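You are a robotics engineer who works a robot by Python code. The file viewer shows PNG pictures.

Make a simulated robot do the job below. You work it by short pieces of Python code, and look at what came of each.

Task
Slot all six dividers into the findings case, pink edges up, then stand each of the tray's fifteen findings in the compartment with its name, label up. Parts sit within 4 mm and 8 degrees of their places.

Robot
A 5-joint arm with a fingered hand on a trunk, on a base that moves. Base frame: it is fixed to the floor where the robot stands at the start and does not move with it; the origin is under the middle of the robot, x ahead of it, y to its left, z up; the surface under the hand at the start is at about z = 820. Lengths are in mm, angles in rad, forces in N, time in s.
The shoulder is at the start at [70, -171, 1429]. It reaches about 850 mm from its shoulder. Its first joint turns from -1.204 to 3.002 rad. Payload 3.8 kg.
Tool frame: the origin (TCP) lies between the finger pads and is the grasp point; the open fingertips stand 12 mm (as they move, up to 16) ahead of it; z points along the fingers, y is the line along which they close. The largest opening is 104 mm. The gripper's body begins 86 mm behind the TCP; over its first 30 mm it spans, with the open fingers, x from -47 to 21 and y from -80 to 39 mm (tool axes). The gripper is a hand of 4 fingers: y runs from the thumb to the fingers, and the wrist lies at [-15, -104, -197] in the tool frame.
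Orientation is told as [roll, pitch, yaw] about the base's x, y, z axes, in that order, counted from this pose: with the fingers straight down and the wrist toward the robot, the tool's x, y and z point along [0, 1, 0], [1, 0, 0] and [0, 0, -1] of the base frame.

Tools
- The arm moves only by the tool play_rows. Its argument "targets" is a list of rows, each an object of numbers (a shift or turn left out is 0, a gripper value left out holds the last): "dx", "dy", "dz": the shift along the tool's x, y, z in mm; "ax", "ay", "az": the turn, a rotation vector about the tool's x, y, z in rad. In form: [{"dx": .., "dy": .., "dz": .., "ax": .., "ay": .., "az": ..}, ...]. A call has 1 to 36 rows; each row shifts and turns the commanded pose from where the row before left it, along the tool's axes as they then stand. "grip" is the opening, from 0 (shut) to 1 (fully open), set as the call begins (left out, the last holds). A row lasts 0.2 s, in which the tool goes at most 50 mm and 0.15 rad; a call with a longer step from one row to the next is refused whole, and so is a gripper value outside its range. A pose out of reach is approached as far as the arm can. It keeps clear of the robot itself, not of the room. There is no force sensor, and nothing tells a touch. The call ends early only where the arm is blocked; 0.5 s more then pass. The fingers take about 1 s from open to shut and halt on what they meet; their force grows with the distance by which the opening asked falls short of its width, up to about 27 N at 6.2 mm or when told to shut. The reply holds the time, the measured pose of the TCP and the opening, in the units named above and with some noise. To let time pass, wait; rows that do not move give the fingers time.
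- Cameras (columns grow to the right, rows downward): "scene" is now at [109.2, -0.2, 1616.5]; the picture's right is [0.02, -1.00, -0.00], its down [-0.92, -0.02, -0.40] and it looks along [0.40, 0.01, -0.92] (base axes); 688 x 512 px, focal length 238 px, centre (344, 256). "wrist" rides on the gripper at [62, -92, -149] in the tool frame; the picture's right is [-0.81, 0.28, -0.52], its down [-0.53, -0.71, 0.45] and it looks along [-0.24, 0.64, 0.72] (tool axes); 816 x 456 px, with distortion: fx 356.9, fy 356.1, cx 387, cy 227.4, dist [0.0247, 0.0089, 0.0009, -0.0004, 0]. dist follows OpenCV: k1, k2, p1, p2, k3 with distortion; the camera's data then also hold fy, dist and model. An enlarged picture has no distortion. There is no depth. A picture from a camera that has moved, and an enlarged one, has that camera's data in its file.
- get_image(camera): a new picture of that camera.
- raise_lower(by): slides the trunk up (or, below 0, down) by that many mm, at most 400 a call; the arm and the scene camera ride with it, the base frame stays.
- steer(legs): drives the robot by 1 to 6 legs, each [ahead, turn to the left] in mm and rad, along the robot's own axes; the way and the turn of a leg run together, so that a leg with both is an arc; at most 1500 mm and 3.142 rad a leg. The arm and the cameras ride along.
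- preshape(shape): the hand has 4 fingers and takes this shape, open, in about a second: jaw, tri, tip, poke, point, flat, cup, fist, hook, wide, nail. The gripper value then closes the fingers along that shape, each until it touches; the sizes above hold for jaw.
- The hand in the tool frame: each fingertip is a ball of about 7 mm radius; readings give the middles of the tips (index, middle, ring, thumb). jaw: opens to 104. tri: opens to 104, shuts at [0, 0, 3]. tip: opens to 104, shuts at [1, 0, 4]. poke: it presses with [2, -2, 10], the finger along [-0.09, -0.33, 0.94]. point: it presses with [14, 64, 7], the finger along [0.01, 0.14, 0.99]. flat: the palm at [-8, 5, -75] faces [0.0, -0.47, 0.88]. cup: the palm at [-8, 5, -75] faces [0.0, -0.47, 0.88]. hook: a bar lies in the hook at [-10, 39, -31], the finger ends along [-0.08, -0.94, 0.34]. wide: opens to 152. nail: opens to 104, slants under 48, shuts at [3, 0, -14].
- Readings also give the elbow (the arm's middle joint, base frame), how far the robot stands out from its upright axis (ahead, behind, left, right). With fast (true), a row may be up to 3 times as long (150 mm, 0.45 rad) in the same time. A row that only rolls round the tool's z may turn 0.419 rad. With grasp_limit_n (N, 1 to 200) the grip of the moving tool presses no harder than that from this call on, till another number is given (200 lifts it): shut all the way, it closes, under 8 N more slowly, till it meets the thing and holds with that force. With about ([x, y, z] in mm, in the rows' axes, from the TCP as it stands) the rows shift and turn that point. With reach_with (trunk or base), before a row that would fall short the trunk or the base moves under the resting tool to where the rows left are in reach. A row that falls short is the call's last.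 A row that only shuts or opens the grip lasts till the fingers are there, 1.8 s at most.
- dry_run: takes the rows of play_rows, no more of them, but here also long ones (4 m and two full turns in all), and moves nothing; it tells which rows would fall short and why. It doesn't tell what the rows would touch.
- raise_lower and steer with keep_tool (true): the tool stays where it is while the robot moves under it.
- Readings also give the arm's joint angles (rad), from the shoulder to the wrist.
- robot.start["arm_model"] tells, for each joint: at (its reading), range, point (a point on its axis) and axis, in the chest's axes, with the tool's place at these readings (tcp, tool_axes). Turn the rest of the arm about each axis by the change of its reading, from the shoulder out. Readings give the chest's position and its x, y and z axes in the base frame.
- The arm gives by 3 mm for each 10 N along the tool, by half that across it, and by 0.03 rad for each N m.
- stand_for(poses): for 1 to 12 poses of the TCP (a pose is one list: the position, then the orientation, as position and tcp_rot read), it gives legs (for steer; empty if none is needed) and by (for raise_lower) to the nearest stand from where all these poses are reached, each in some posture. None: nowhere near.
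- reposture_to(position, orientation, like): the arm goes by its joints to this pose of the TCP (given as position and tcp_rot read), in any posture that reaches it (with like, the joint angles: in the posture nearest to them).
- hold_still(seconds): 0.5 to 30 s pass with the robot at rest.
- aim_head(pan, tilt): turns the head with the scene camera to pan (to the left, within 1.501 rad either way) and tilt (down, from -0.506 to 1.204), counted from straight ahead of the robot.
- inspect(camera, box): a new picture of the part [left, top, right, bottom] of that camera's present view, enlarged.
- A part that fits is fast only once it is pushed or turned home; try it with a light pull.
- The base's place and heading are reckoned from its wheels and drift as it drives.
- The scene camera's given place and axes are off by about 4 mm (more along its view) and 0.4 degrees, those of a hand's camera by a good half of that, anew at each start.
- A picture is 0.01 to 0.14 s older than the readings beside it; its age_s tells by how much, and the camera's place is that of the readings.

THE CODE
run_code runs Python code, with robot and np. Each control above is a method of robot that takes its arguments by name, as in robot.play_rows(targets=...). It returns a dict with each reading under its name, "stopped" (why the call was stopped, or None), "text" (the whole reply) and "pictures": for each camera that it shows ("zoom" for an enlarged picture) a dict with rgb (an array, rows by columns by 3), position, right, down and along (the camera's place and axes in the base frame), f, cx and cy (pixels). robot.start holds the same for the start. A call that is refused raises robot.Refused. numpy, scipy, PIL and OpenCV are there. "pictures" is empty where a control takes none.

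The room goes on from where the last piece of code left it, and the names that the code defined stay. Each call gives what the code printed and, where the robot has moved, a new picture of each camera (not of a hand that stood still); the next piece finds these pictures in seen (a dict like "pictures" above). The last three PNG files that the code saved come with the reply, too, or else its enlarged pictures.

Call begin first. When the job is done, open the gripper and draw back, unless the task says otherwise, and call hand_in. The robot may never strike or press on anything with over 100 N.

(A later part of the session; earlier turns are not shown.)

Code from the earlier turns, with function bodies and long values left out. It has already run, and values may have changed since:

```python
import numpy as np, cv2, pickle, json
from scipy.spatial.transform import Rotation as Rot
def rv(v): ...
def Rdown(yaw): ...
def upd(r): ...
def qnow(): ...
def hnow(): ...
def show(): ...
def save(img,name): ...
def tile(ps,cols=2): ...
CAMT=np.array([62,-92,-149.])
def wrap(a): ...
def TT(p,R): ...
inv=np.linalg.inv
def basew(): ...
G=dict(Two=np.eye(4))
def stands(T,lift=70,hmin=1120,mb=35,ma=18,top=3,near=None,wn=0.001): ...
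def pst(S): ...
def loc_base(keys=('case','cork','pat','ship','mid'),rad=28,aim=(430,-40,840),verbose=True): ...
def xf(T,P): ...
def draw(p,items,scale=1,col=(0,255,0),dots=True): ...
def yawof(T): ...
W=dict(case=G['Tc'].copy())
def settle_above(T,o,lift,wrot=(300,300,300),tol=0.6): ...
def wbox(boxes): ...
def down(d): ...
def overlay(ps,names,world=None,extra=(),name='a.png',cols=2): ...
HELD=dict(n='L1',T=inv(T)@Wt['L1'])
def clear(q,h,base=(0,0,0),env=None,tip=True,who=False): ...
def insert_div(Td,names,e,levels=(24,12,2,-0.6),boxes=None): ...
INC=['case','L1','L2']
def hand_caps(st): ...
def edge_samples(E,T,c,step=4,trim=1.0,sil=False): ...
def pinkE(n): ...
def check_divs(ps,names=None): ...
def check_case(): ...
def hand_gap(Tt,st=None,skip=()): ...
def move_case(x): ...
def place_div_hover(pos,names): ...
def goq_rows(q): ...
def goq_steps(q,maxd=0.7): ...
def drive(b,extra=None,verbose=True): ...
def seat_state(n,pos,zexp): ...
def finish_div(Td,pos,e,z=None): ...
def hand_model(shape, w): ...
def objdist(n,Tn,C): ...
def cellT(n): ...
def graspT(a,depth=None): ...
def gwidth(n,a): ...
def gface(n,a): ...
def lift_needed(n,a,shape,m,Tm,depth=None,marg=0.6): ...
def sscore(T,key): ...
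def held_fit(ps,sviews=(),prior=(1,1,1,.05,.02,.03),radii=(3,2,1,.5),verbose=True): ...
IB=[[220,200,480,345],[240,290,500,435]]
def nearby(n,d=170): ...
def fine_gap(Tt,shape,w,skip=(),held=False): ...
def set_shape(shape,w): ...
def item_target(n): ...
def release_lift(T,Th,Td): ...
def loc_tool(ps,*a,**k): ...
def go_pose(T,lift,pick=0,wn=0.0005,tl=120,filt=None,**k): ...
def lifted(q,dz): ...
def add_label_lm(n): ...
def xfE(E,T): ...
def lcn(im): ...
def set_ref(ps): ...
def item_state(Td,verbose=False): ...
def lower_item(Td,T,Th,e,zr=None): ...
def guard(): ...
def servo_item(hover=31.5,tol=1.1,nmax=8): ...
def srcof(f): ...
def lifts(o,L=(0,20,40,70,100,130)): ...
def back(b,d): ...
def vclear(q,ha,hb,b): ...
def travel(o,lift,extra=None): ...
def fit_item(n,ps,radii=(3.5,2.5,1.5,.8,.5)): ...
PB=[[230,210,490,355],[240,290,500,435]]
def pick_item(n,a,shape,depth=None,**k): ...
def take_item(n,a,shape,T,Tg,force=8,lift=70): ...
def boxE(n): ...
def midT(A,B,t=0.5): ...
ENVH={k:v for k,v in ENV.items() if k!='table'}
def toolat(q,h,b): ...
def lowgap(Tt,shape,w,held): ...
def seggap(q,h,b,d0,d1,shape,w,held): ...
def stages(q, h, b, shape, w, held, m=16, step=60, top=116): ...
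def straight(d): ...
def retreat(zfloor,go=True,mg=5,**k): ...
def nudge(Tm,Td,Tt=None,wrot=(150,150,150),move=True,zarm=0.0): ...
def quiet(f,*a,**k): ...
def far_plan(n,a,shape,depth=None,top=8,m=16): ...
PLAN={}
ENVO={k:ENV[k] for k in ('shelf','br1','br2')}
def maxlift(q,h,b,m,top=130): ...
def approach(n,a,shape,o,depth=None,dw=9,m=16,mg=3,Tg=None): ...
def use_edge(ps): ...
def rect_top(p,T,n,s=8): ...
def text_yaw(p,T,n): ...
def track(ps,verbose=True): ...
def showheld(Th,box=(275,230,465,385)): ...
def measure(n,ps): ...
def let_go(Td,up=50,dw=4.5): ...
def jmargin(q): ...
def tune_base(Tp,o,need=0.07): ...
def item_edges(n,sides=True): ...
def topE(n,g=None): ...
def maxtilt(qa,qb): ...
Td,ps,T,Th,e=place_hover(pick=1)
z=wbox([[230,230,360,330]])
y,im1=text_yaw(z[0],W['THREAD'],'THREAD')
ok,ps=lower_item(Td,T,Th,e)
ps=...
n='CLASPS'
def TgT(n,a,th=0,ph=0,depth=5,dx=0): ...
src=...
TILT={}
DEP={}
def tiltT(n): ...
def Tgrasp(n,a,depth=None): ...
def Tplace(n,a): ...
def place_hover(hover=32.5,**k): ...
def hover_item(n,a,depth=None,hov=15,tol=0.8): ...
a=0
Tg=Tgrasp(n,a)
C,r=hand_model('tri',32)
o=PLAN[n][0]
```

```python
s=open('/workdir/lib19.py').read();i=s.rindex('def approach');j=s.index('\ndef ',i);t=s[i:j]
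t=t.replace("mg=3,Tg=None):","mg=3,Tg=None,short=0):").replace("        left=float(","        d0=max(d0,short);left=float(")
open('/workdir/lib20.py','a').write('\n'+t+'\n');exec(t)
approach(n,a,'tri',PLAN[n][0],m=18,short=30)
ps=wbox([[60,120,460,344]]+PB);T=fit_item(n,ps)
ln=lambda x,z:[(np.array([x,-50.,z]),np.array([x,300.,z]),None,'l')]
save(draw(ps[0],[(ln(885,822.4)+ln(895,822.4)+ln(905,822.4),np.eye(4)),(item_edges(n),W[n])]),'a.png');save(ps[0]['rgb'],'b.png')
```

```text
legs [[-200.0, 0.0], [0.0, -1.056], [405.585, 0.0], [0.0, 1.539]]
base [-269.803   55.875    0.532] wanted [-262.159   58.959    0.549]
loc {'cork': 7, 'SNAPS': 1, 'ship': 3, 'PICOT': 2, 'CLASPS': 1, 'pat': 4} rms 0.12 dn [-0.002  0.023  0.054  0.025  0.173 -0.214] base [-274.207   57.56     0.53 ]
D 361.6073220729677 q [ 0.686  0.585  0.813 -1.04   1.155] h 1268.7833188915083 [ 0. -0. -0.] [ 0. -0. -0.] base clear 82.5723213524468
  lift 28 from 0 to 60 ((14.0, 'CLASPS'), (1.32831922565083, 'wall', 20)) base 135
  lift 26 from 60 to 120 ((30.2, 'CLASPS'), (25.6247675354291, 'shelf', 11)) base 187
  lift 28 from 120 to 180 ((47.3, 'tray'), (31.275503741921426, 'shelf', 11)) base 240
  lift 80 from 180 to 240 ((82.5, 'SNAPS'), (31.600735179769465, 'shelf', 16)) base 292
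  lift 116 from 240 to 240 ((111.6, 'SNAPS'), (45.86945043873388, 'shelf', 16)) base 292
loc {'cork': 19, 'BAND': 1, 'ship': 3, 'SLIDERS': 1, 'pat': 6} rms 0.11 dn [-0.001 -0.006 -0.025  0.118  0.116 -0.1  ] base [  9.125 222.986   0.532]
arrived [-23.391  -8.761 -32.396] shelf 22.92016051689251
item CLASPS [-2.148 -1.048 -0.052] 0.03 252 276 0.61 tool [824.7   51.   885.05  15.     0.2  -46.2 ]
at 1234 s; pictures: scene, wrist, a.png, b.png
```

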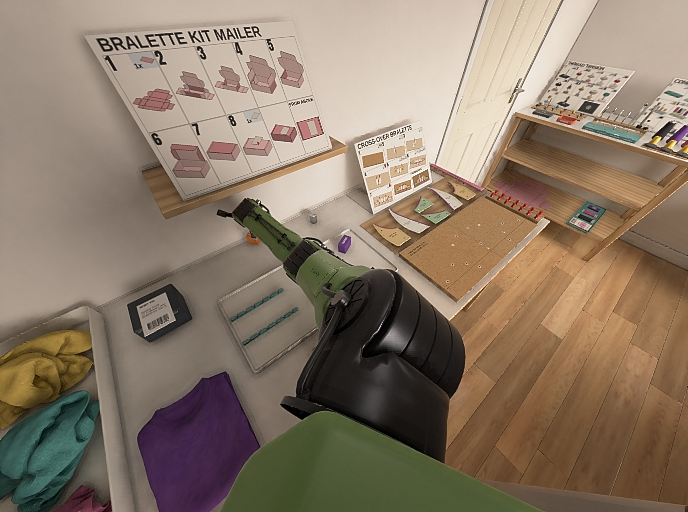

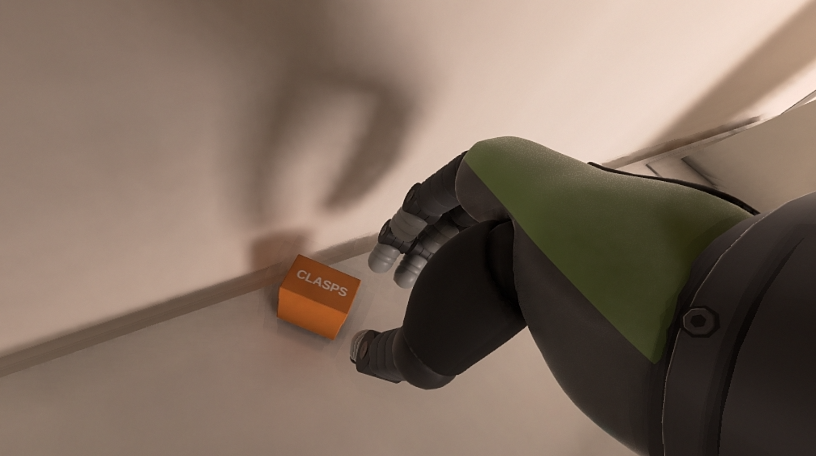

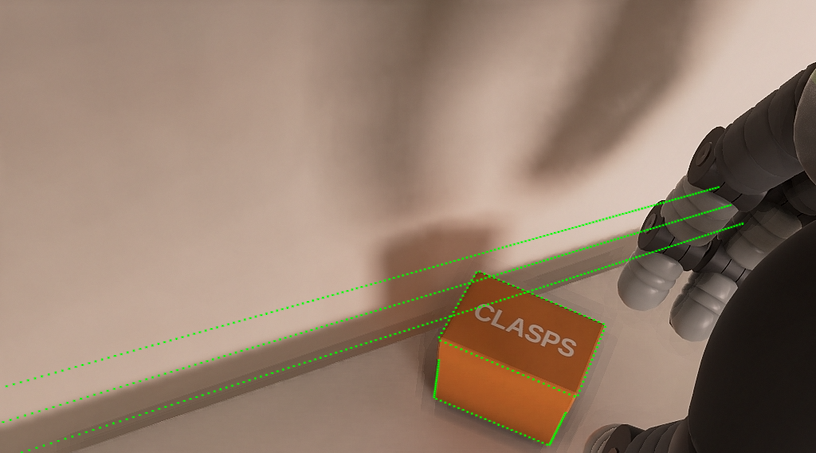

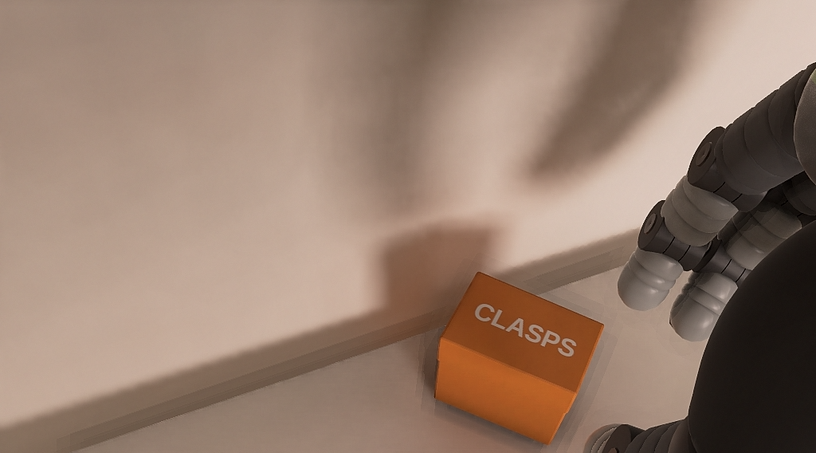

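```python
b=basew();u=np.array([np.cos(b[2]),np.sin(b[2])]);Tg=Tgrasp(n,a);d=float((Tg[:2,3]-T[:2,3])@u);print(d,(xf(Tg,C)[:,0]+r).max())
straight(d-1);upd(robot.hold_still(seconds=0.5));loc_base()
ps,T,Tg=hover_item(n,a,hov=19)
print(fine_gap(Tg,'tri',32),clear(qnow(),hnow(),basew(),ENVO,who=True),(xf(Tg,C)[:,0]+r).max())
```

```text
33.420921477129006 889.631879618802
loc {'BAND': 1, 'ship': 3, 'pat': 6, 'cork': 19} rms 0.12 dn [-0.001 -0.024 -0.086  0.168  0.114 -0.098] base [ 37.89  240.786   0.531]
item CLASPS [ 1.214  0.711 -0.08 ] -0.66 109 122 0.83 tool [853.68  66.48 883.99  15.02   0.11 -46.22]
nudge ep [  0.989   1.396 -24.305] ew [-0.277 -0.021  0.621] dq [ 0.001  0.006  0.048 -0.053  0.006] arm dz 14.6 left [-0.05  -0.028  0.02 ]
item CLASPS [-0.418 -0.005 -0.067] 0.6 46 48 0.14 tool [854.08  69.09 878.68  14.97   0.18 -46.76]
nudge ep [  0.303  -0.916 -18.988] ew [-0.055  0.024 -0.499] dq [-0.002 -0.001 -0.015  0.022 -0.005] arm dz -4.7 left [ 0.017  0.01  -0.008]
item CLASPS [-0.44   0.002 -0.414] -0.22 44 44 0.28 tool [854.96  68.94 878.58  15.08  -0.22 -46.33]
[(3.9, 'CLASPS'), (191.4, 'SLIDERS'), (256.9, 'SNAPS')] (29.300800145240828, 'shelf', 10) 890.2481138455628
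at 1245 s; pictures: scene, wrist, b.png
```

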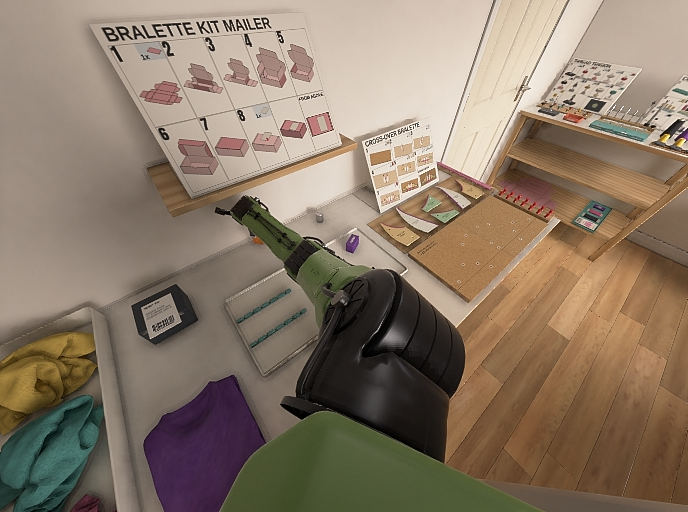

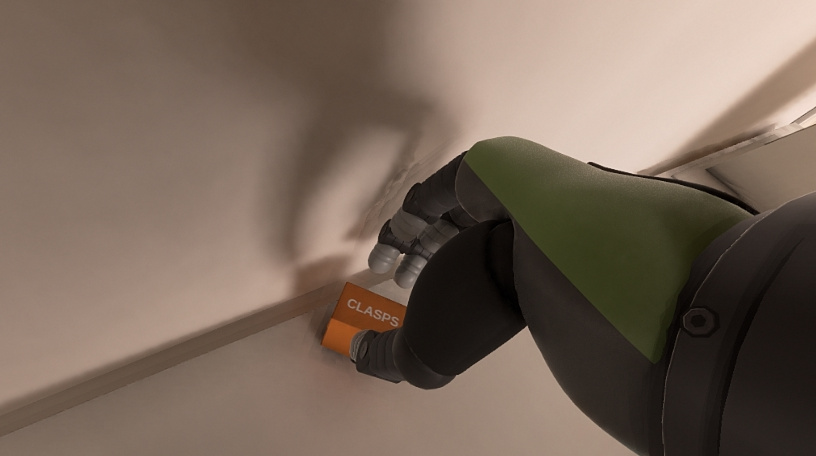

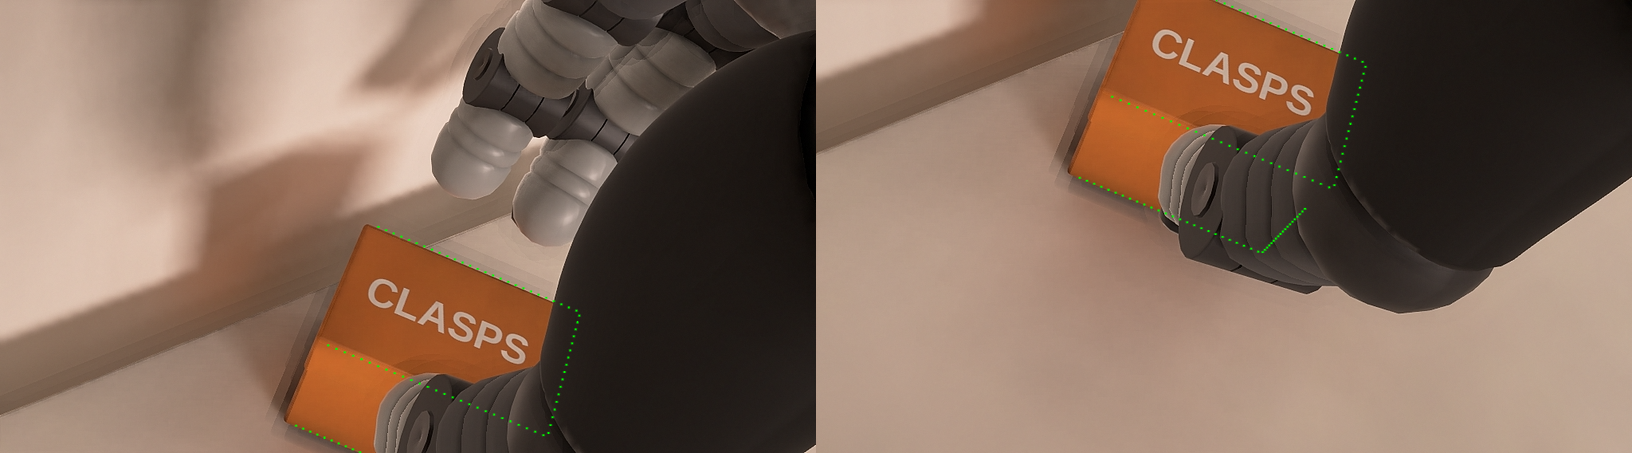

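```python
src='''
_ie2=item_edges
def item_edges(n,sides=True):
    E=_ie2(n,sides)
    if TILT.get(n) and n not in INC: E=[(a,b,None if t=='top' else N,t) for a,b,N,t in E]
    return E
'''
open('/workdir/lib20.py','a').write(src);exec(src)
ps,T,Tg=hover_item(n,a,hov=19)
print(fine_gap(Tg,'tri',32),clear(qnow(),hnow(),basew(),ENVO,who=True),(xf(Tg,C)[:,0]+r).max())
```

```text
item CLASPS [-0.222  1.852  0.001] -0.63 103 116 0.82 tool [854.96  68.94 878.58  15.08  -0.22 -46.33]
[(3.9, 'CLASPS'), (193.0, 'SLIDERS'), (258.8, 'SNAPS')] (29.300800145240828, 'shelf', 10) 891.1152843783794
at 1245 s; pictures: b.png
```

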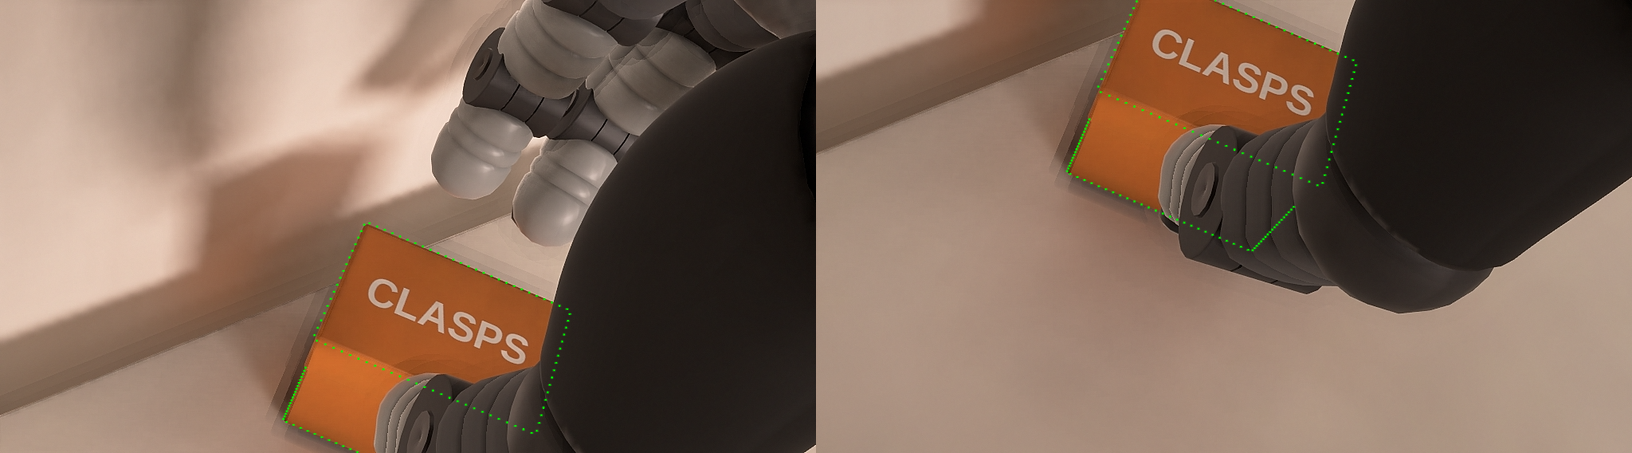

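```python
ps,Th=take_item(n,a,'tri',T,Tg,force=10,lift=24)
```

```text
item CLASPS [-0.489  0.112 -0.153] -0.07 92 102 0.83 tool [854.76  67.45 860.53  15.18  -0.14 -46.37]
item in tool [ 2.308 -0.984 -1.138]
ref points [182, 157]
opening 21.0 width 23.0 [[8.3, 16.9, 4.5], [-9.5, 17.3, 3.5], [-25.2, -4.6, -64.8], [0.2, -17.1, 3.7]]
tracked [0.205 0.209 0.506] [ 0.18   1.061 -0.177] {'n': 157, 'tot': 164, 'edges': (79, 92)}
tracked [0.23  0.189 0.463] [ 0.35   1.173 -0.191] {'n': 157, 'tot': 165, 'edges': (84, 94)}
tracked [0.233 0.189 0.458] [ 0.374  1.147 -0.19 ] {'n': 157, 'tot': 166, 'edges': (87, 97)}
held [ 2.23  -0.244 -0.806] up in tool [ 0.249  0.025 -0.968] moved [ 0.524 -0.17  -0.785] [0.344 0.141 0.78 ] 58 61 0.26
edge fit bottom minus tracked [ 0.424  0.069 -0.784]
ref points [155, 123]
opening 21.0
at 1249 s; pictures: scene, wrist, a.png
```

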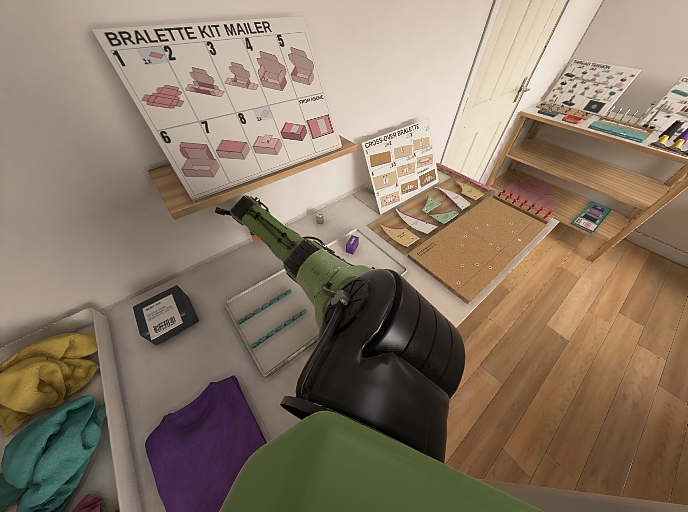

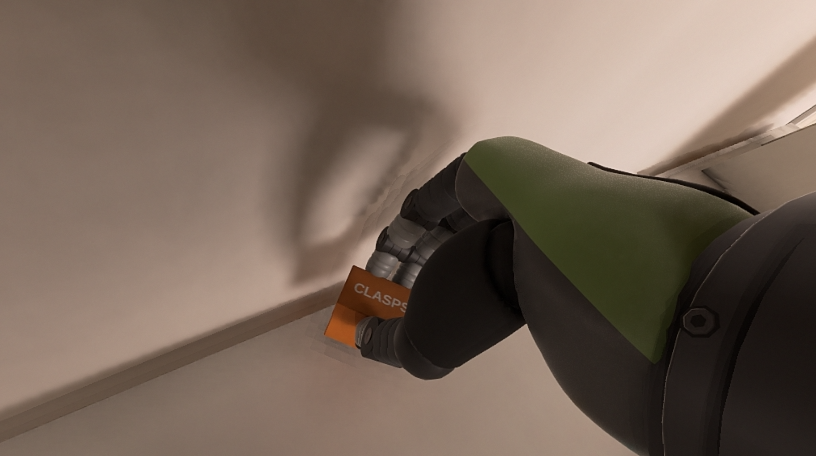

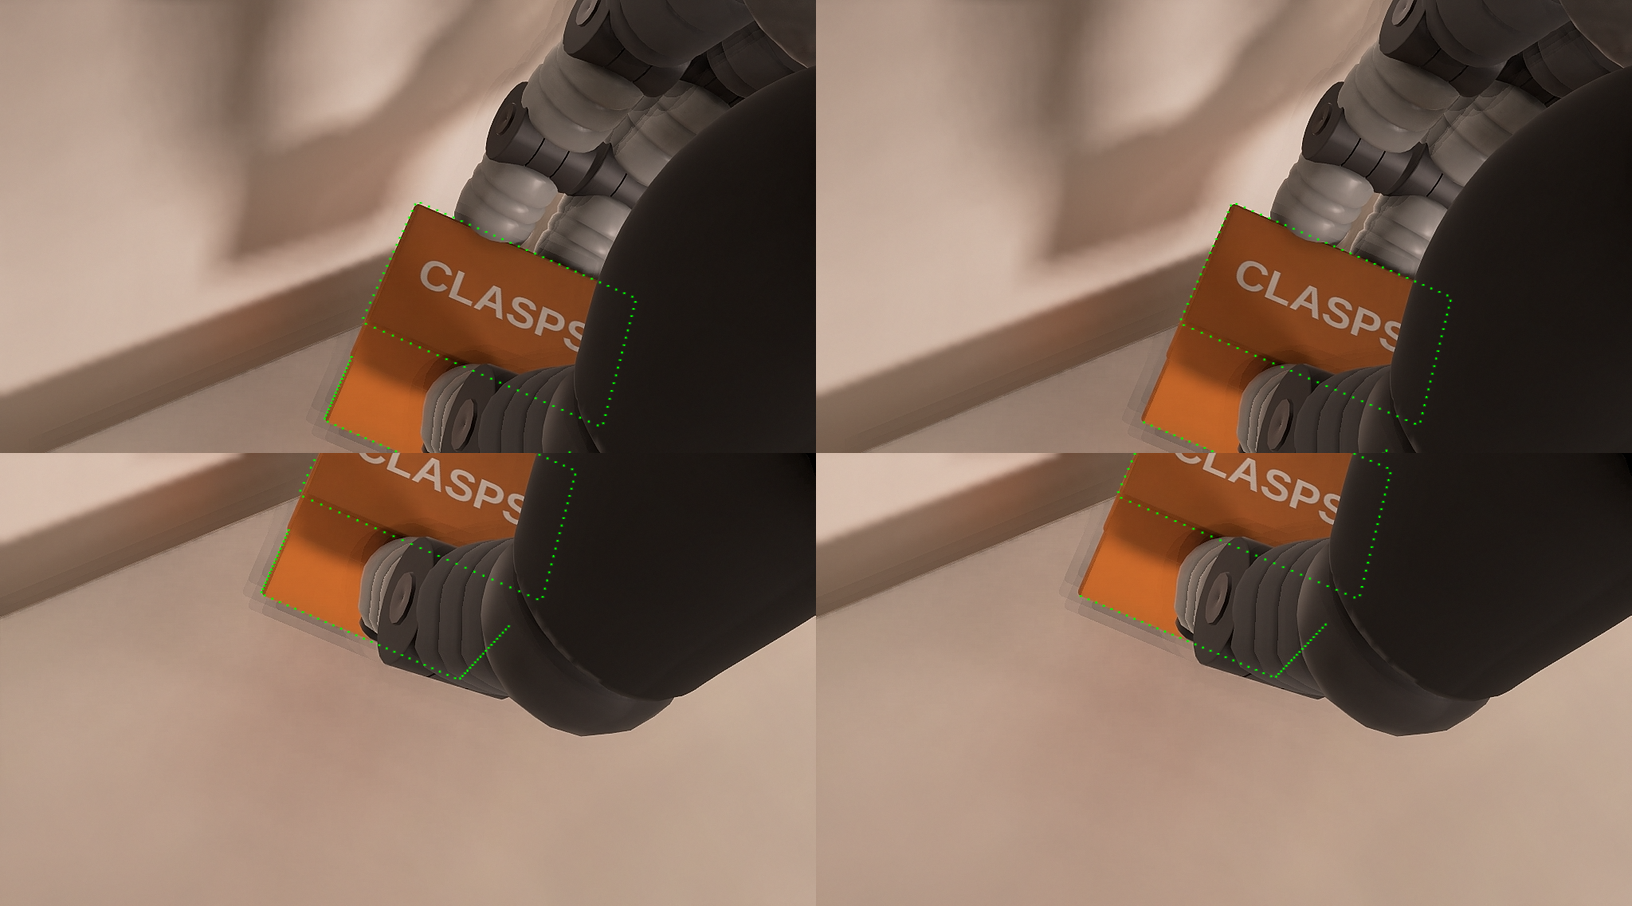

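```python
src='''
def item_edges(n,sides=True):
    E=_ie2(n,sides)
    if TILT.get(n) and n not in INC: E=[(a,b,None if (t=='top' or (t=='side' and a[0]<0 and a[1]>0)) else N,t) for a,b,N,t in E]
    return E
'''
open('/workdir/lib20.py','a').write(src);exec(src)
retreat(822.3,m=18);straight(-60)
S=stands(Tplace(n,a),125,near=basew(),top=6,wn=0.0005);pst(S);print([round(maxtilt(qnow(),o['q'])) for o in S])
Td,ps,T,Th,e=place_hover();showheld(Th);show()
```

```text
lift 30 from 0 to 60 ((28.9, 'table'), (1.526225860923887, 'wall', 20)) base 135
  lift 26 from 60 to 120 ((24.9, 'table'), (25.33162242167805, 'shelf', 11)) base 187
  lift 28 from 120 to 180 ((26.9, 'table'), (31.265519310683487, 'shelf', 11)) base 240
  lift 80 from 180 to 240 ((64.9, 'tray'), (31.175050772324617, 'shelf', 16)) base 292
  lift 116 from 240 to 240 ((93.7, 'SNAPS'), (45.995965330747154, 'shelf', 16)) base 292
  b [-328.  122.] 30 q [-0.88  1.48  1.76 -0.3   2.03] h 1312 score 2.86 arm 137 base 340 self 150 room 4.5 dh 11 dq 0.06
  b [-349.  265.] 28 q [-0.87  1.44  1.29  0.19  1.97] h 1314 score 2.83 arm 137 base 197 self 148 room 4.4 dh 11 dq 0.04
  b [-239.  140.] 18 q [-0.88  1.52  2.02 -0.43  1.92] h 1289 score 2.83 arm 137 base 321 self 154 room 6.0 dh 12 dq 0.07
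  b [-411.   55.] 38 q [-0.92  1.64  1.65 -0.28  2.31] h 1287 score 2.82 arm 137 base 417 self 162 room 7.9 dh 9 dq 0.05
  b [-244.  284.] 15 q [-0.89  1.46  1.55  0.07  1.82] h 1319 score 2.81 arm 137 base 178 self 149 room 4.2 dh 10 dq 0.04
  b [-460.  197.] 36 q [-0.91  1.63  1.18  0.22  2.26] h 1257 score 2.79 arm 137 base 272 self 161 room 8.7 dh 12 dq 0.04
[27, 27, 29, 31, 27, 30]
  b [-328.  122.] 30 q [-0.88  1.48  1.76 -0.3   2.03] h 1312 score 2.86 arm 137 base 340 self 150 room 4.5 dh 11 dq 0.06
legs [[70.0, 0.0], [0.0, -0.552], [-161.571, 0.0], [0.0, 0.541]]
base [-330.39   123.876    0.51 ] wanted [-327.953  122.2      0.521]
loc {'cork': 4, 'SNAPS': 1, 'BAND': 1, 'ship': 3, 'pat': 7} rms 0.11 dn [-0.001  0.004  0.009  0.013  0.096 -0.108] base [-323.848  126.839    0.507]
track [ 0.184 -0.274 -0.647] [-1.088 -1.01  -0.643] {'n': 152, 'tot': 153, 'edges': (98, 98)}
ik q [-0.864  1.461  1.742 -0.252  1.988] h 1313.6 ep [ 0.  0. -0.] er [ 0. -0.  0.] clear (141.69623199589356, 'cork', 12)
track [ 0.191 -0.289 -0.671] [-1.052 -1.007 -0.579] {'n': 152, 'tot': 156, 'edges': (96, 97)}
ERR bottom [ 1.301  0.358 55.821] max xy [1.404 0.396] rot [ 0.097  0.083 -0.193] cam 2110
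nudge ep [ -1.157  -0.384 -55.824] ew [-0.097 -0.083  0.193] dq [ 0.001 -0.006  0.     0.    -0.009] arm dz -1.0 left [ 0.007 -0.028  0.003]
track [-0.085 -0.402 -0.145] [-0.365 -0.856  0.01 ] {'n': 152, 'tot': 154, 'edges': (92, 96)}
ERR bottom [-1.134  1.009 32.026] max xy [1.446 1.197] rot [0.826 0.153 0.914] cam 1822
nudge ep [  1.232  -0.987 -32.023] ew [-0.826 -0.153 -0.914] dq [-0.002  0.006  0.013 -0.033  0.01 ] arm dz 0.8 left [-0.057  0.017 -0.027]
track [ 0.    -0.425 -0.29 ] [-0.29  -0.844  0.087] {'n': 152, 'tot': 153, 'edges': (92, 96)}
ERR bottom [-0.462 -0.345 32.349] max xy [0.495 0.374] rot [0.021 0.033 0.097] cam 1975
t 1279.2 p [195.0, -99.4, 899.3] rpy [0.259, -0.014, 0.037] open 20.5 q [-0.864  1.459  1.756 -0.284  1.984] h 1346.6 base [-361.0, 130.0, 0.515]
at 1279 s; pictures: scene, wrist, a.png
```

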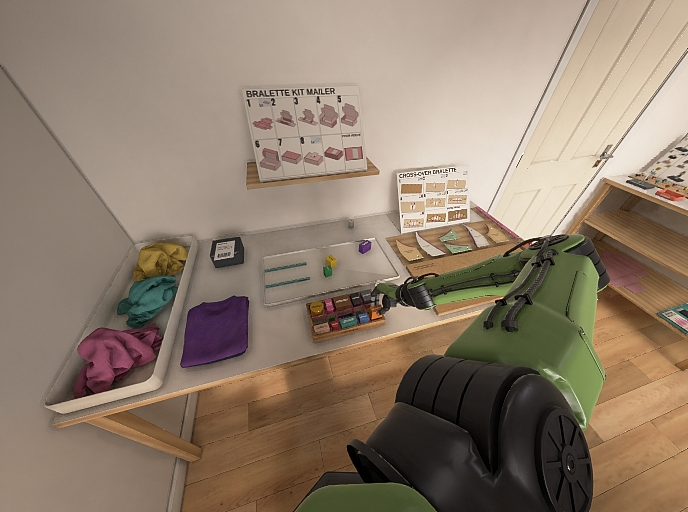

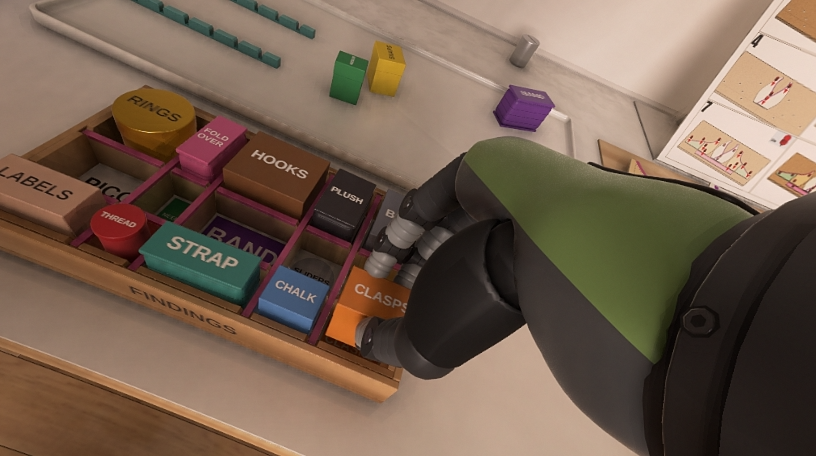

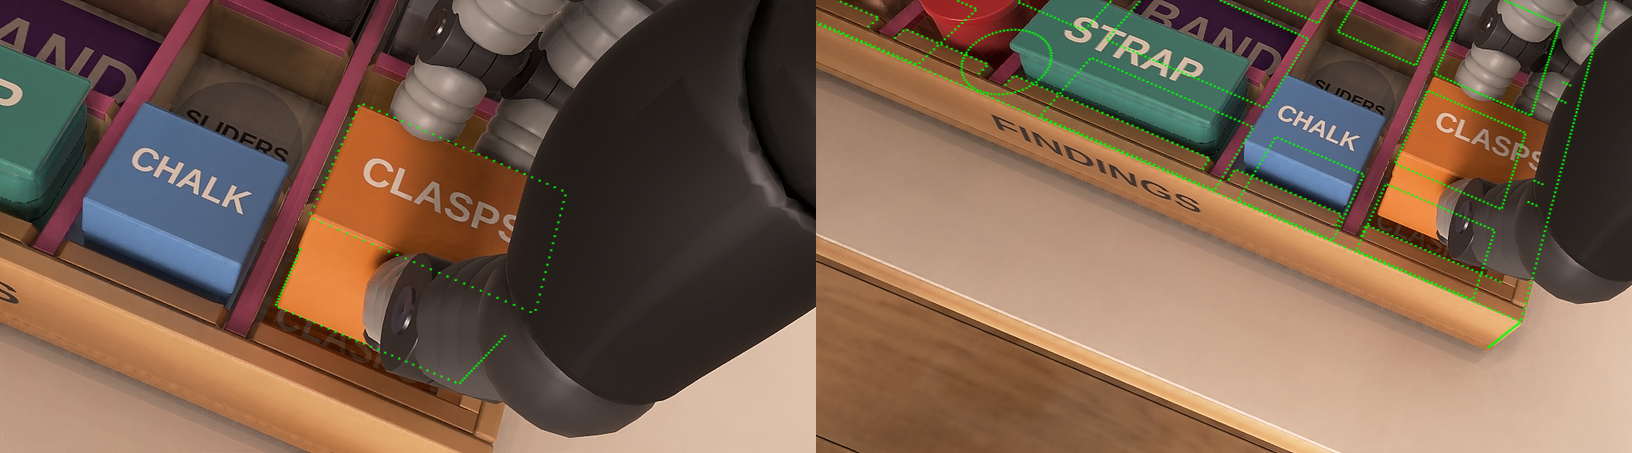

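```python
ok,ps=lower_item(Td,T,Th,e);print(ok)
if ok: ps=let_go(Td)
else: save(tile([ps[2],ps[3]]),'a.png')
for m,aa in (('PICOT',90),('PICOT',-90),('BAND',-90),('BAND',90),('SNAPS',-90),('SNAPS',90)):
    a_=np.radians(aa);w=gwidth(m,a_)
    print(m,aa,'pick yaw',round(np.degrees(wrap(yawof(W[m])+a_))),fine_gap(Tgrasp(m,a_),'tri',w+9)[:2],'place',fine_gap(Tplace(m,a_),'tri',w+4.5,skip=[m]))
```

```text
release height 1.0
track [-0.031 -0.422 -0.233] [-0.307 -0.491  0.098] {'n': 152, 'tot': 153, 'edges': (79, 81)}
ERR bottom [-0.123 -0.247 21.456] max xy [0.154 0.266] rot [-0.004  0.28   0.093] cam 1804
track [-0.057 -0.424 -0.186] [ 0.103 -0.554  0.313] {'n': 152, 'tot': 153, 'edges': (57, 60)}
ERR bottom [-0.265 -0.26   6.246] max xy [0.372 0.488] rot [0.362 0.253 0.314] cam 1468
True
CLASPS in its cell: off [ 1.417 -0.866] 1.3 186 190 0.62
PICOT 90 pick yaw 48 [(3.9, 'PICOT'), (23.0, 'case')] place [(-0.0, 'case'), (2.7, 'S3'), (6.2, 'L1')]
PICOT -90 pick yaw -132 [(3.9, 'PICOT'), (31.4, 'case')] place [(0.1, 'case'), (2.3, 'S3'), (5.8, 'L1')]
BAND -90 pick yaw -62 [(3.9, 'BAND'), (113.0, 'SNAPS')] place [(2.3, 'S4'), (2.7, 'S2'), (5.8, 'L1')]
BAND 90 pick yaw 118 [(3.9, 'BAND'), (112.0, 'SNAPS')] place [(2.3, 'S2'), (2.7, 'S4'), (5.8, 'L1')]
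SNAPS -90 pick yaw 26 [(3.9, 'SNAPS'), (68.0, 'NEEDLES')] place [(-0.0, 'case'), (2.7, 'S1'), (6.2, 'L1')]
SNAPS 90 pick yaw -154 [(3.9, 'SNAPS'), (59.4, 'NEEDLES')] place [(0.1, 'case'), (2.3, 'S1'), (5.8, 'L1')]
at 1286 s; pictures: scene, wrist, a.png
```

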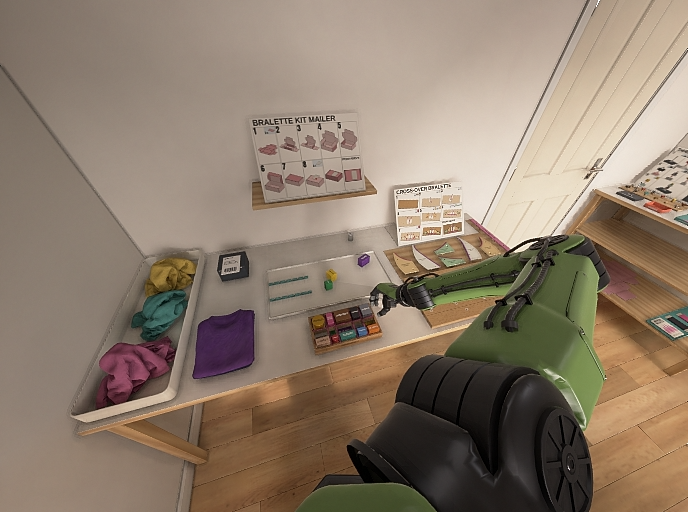

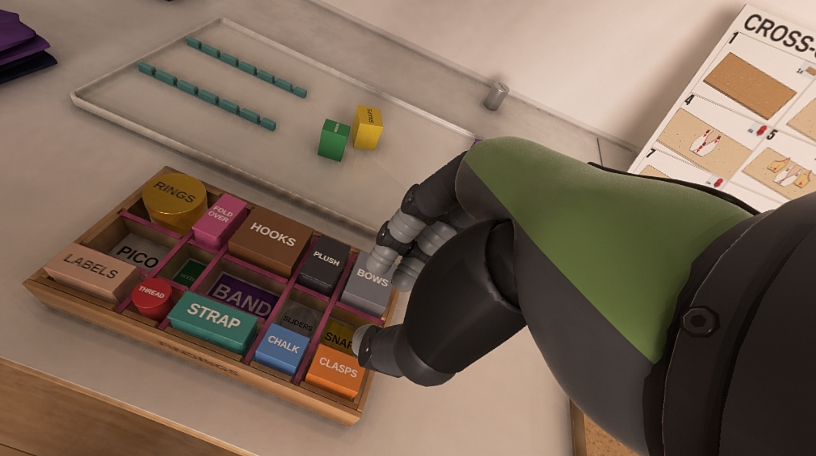

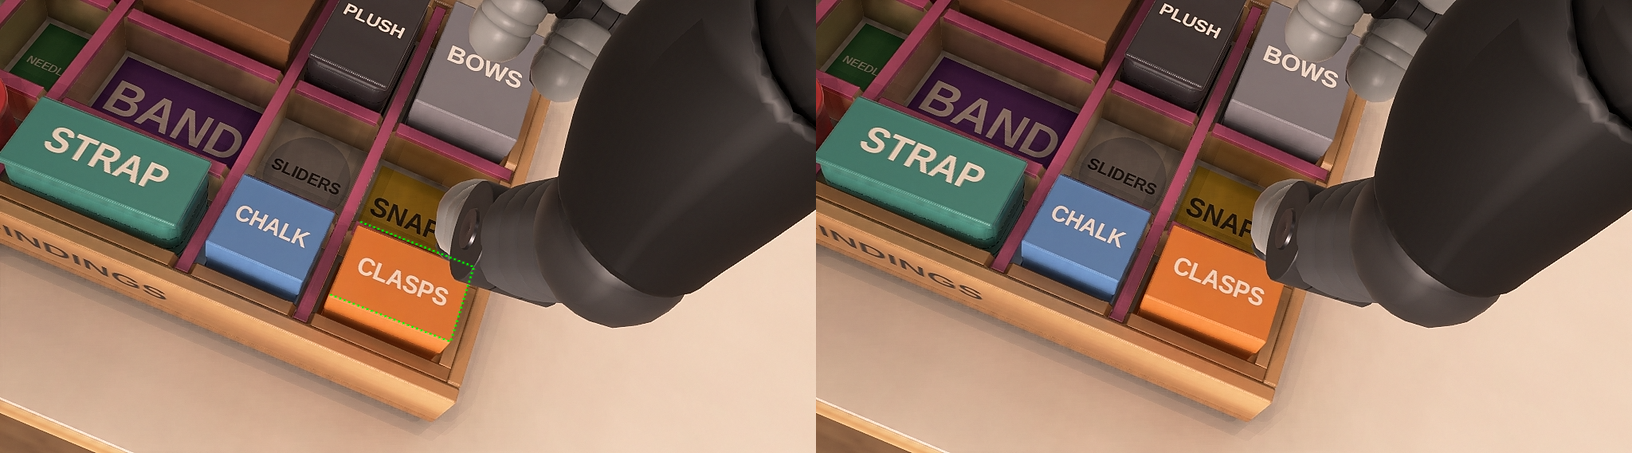

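```python
x,info=check_case()
if info['n']>300: move_case(x)
n='PICOT';a=np.pi/2;DEP[n]=5
ps,T,Tg=pick_item(n,a,'tri')
print(fine_gap(Tg,'tri',gwidth(n,a)+9))
```

```text
loc {'cork': 1, 'SNAPS': 1, 'BAND': 1, 'ship': 3, 'pat': 6} rms 0.13 dn [ 0.003 -0.113 -0.315  0.635  0.054 -0.047] base [-324.884  126.521    0.507]
case shift [ 0.006 -0.107 -0.   ] 454 500
PICOT grasp [ 358.86 -181.89  860.69    0.      0.     48.02] gaps [(3.9, 'PICOT'), (23.0, 'case'), (37.2, 'BOWS')]
  b [-247.  118.] 29 q [-0.93  1.69  1.32  0.45  1.42] h 1265 score 2.91 arm 133 base 344 self 165 room 8.6 dh 11 dq 0.04
legs [[0.0, -0.326], [141.239, 0.0], [0.0, 0.328], [-70.0, 0.0]]
base [-246.737  118.023    0.516] wanted [-246.984  118.093    0.508]
loc {'cork': 10, 'SNAPS': 1, 'BAND': 1, 'ship': 3, 'PICOT': 1, 'SLIDERS': 1, 'pat': 4} rms 0.10 dn [ 0.002 -0.058 -0.155  0.313 -0.06   0.074] base [-248.297  117.002    0.515]
ik q [-0.928  1.683  1.316  0.449  1.424] h 1265.6 ep [ 0.  0. -0.] er [ 0. -0.  0.] clear (83.25831281070847, 'cork', 19)
item PICOT [-0.04   0.001 -1.454] -0.0 98 113 0.39 tool [ 360.36 -181.83  894.63    0.15    0.12   47.85]
nudge ep [ -1.534  -0.024 -35.386] ew [-0.12  -0.148 -0.165] dq [ 0.001 -0.006  0.004 -0.004 -0.01 ] arm dz -1.6 left [-0.001 -0.002  0.   ]
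item PICOT [-0.311 -0.996 -1.565] 0.07 105 105 0.58 tool [ 357.67 -182.05  874.25   -0.11   -0.09   48.01]
[(3.9, 'PICOT'), (22.4, 'case'), (36.7, 'BOWS')]
at 1298 s; pictures: scene, wrist, b.png
```

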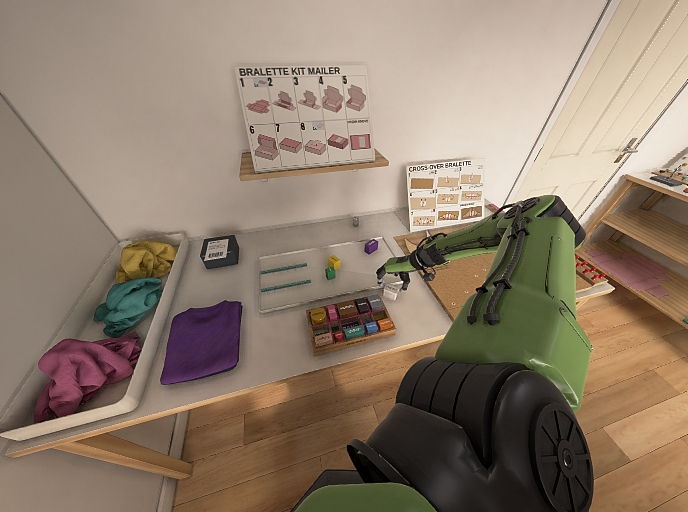

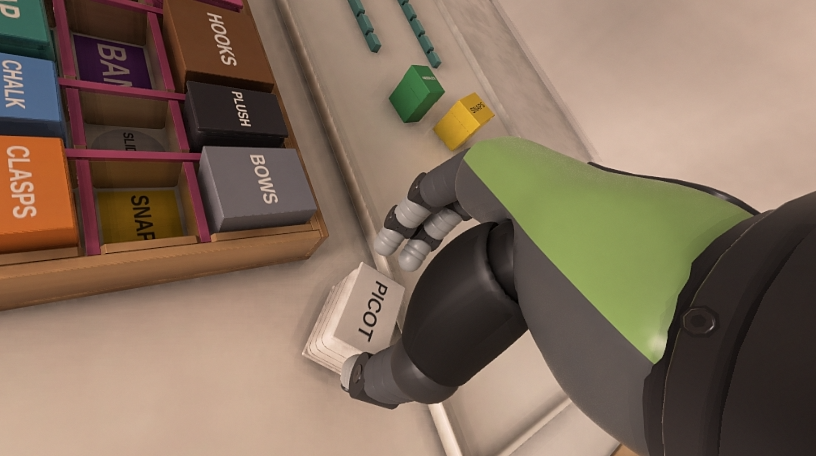

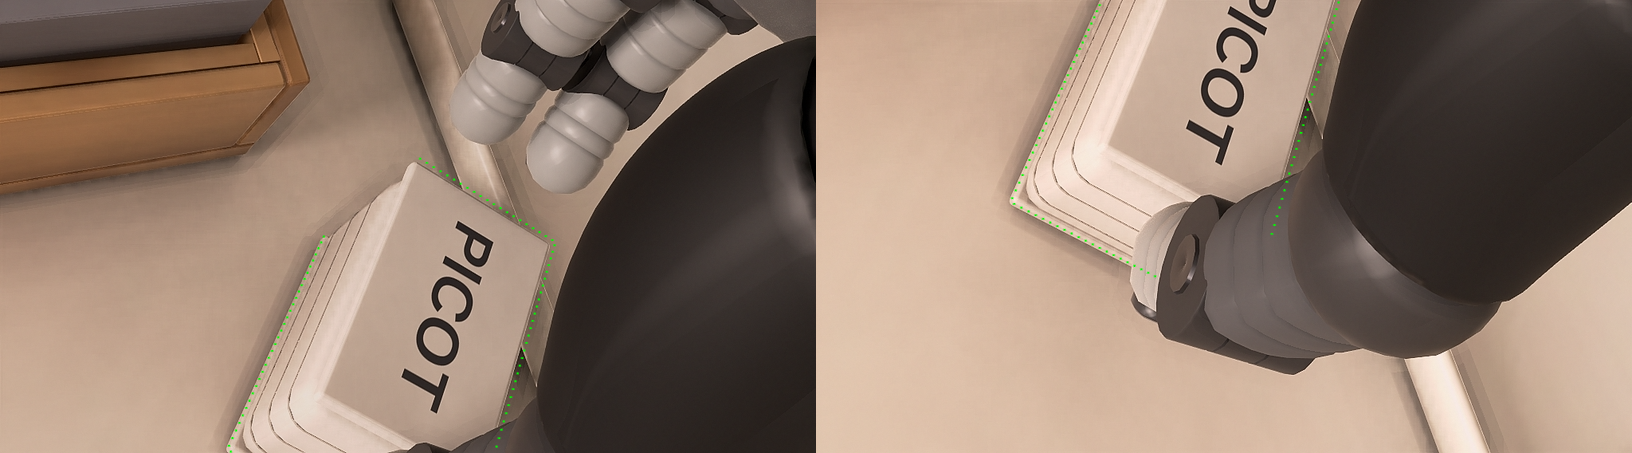

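```python
DEP[n]=4.2;Tg=Tgrasp(n,a)
ps,Th=take_item(n,a,'tri',T,Tg,force=10,lift=70)
```

```text
item PICOT [ 0.22  -1.506 -0.031] 0.1 53 53 0.11 tool [ 357.28 -181.91  859.56   -0.25   -0.19   48.05]
item in tool [-0.66  -1.575 -2.607]
ref points [362, 336]
opening 43.0 width 47.0 [[7.4, 29.3, 4.4], [-7.5, 28.5, 2.1], [-24.7, -4.0, -65.6], [0.4, -29.5, 3.0]]
tracked [ 0.441  0.14  -0.226] [-0.11  -0.656 -0.219] {'n': 646, 'tot': 660, 'edges': 0}
tracked [ 0.477  0.106 -0.323] [-0.241 -1.672  0.157] {'n': 641, 'tot': 658, 'edges': 0}
tracked [ 0.491  0.12  -0.348] [-0.203 -1.663  0.192] {'n': 636, 'tot': 651, 'edges': 0}
held [-1.256 -0.913 -1.184] up in tool [ 0.031 -0.015 -0.999] moved [ 0.083  0.549 -1.071] [ 1.263 -0.355  0.225] 62 62 0.36
edge fit bottom minus tracked [ 0.329  1.431 -1.061]
ref points [320, 265]
opening 42.8
at 1304 s; pictures: scene, wrist, a.png
```

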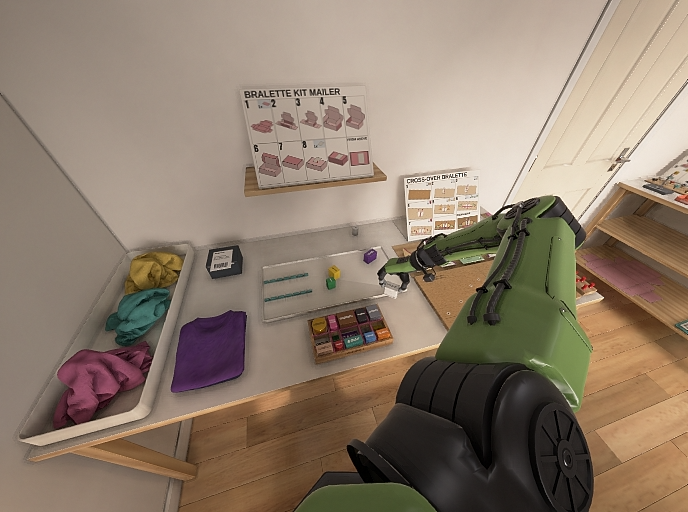

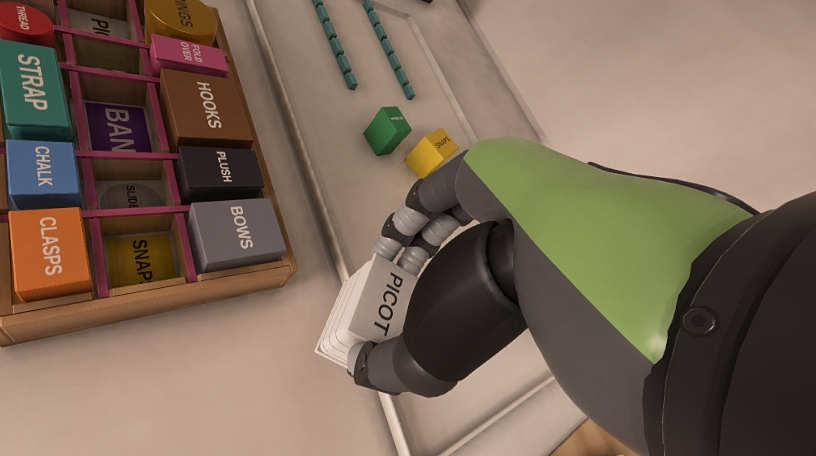

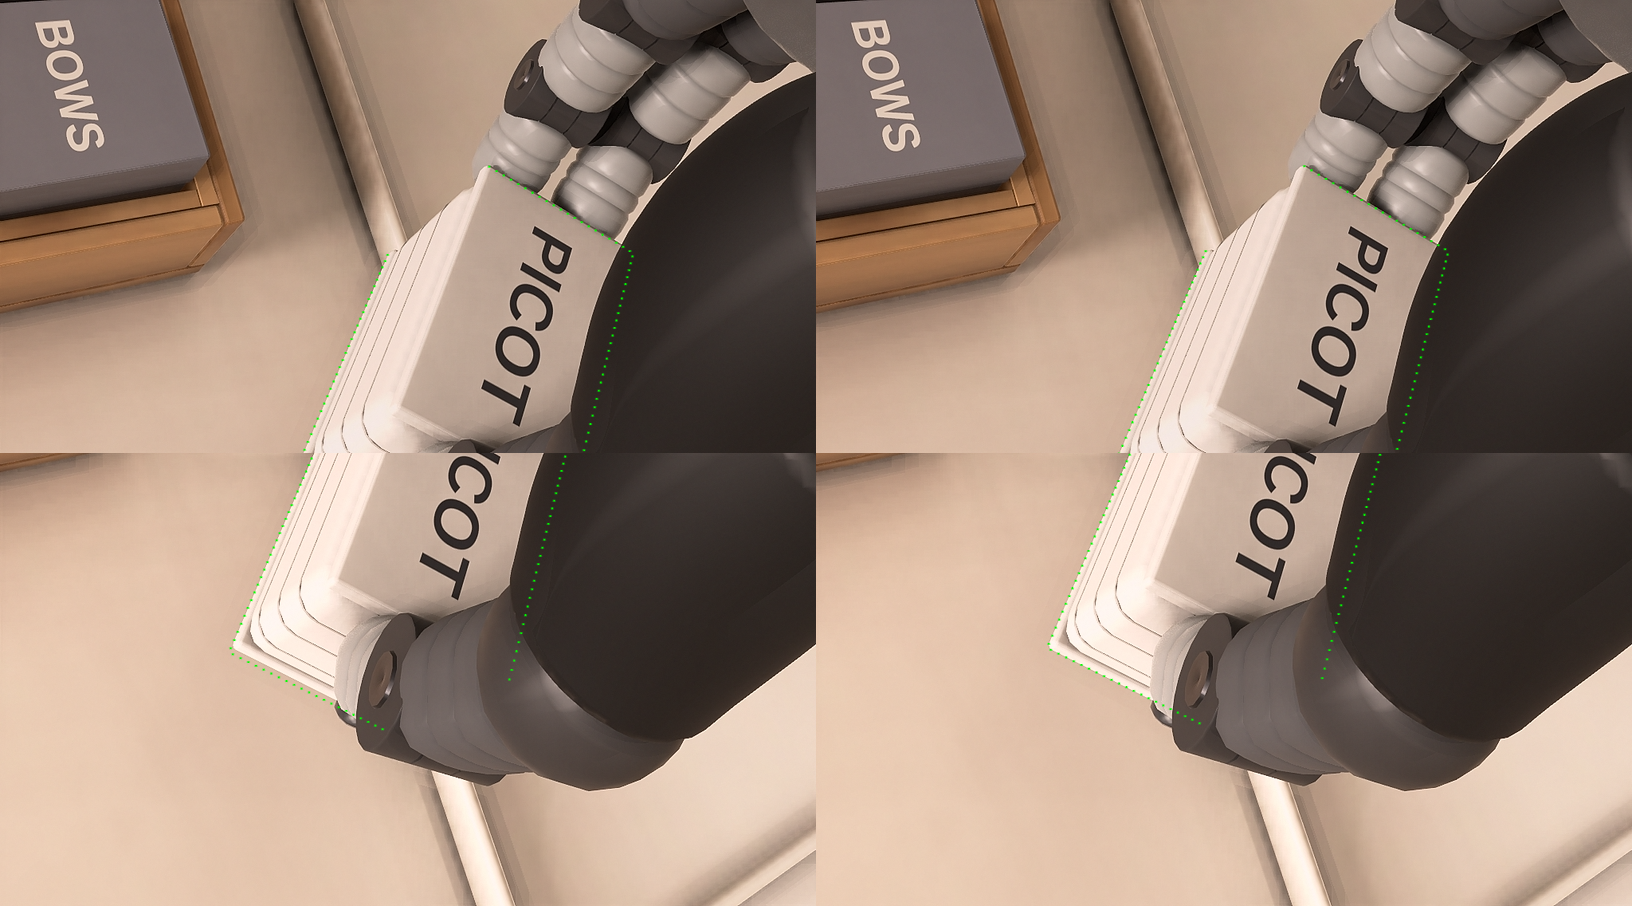

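```python
Th=use_edge(ps)
Td,ps,T,Th,e=place_hover();showheld(Th);show()
```

```text
held [-1.463 -0.771 -0.981] up in tool [ 0.027 -0.013 -1.   ] moved [ 0.203  0.137 -0.211] [-0.12   0.242 -0.019] 62 62 0.33
ref points [319, 259]
  b [-243.  116.] 46 q [-1.02  1.69  1.79  0.21  1.03] h 1313 score 2.92 arm 140 base 327 self 164 room 5.7 dh 8 dq 0.04
legs [[70.0, 0.0], [0.0, 0.062], [-65.236, 0.0], [0.0, 0.234]]
base [-242.6    116.56     0.809] wanted [-243.255  116.007    0.811]
loc {'ship': 3, 'cork': 3} rms 0.09 dn [ 0.    -0.023 -0.066  0.093  0.032 -0.03 ] base [-241.67   116.479    0.812]
track [-0.045 -0.199 -0.133] [-0.245  0.898 -0.224] {'n': 543, 'tot': 552, 'edges': 0}
ik q [-1.03   1.695  1.802  0.206  1.047] h 1313.9 ep [-0. -0. -0.] er [-0. -0. -0.] clear (140.94859520206754, 'cloth', 18)
track [ 0.067 -0.415 -0.334] [-0.462  1.663 -0.13 ] {'n': 540, 'tot': 549, 'edges': 0}
ERR bottom [ 0.439  0.304 54.497] max xy [0.745 0.391] rot [0.235 0.386 0.316] cam 1194
track [ 0.074 -0.406 -0.352] [-0.441  1.774 -0.083] {'n': 540, 'tot': 550, 'edges': 0}
ERR bottom [-0.066 -0.469 32.659] max xy [0.201 0.57 ] rot [0.12  0.431 0.171] cam 1186
t 1315.1 p [225.6, 94.1, 901.7] rpy [0.008, 0.008, 1.589] open 41.7 q [-1.03   1.689  1.801  0.208  1.044] h 1348.9 base [-280.4, 122.0, 0.822]
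at 1315 s; pictures: scene, wrist, a.png
```

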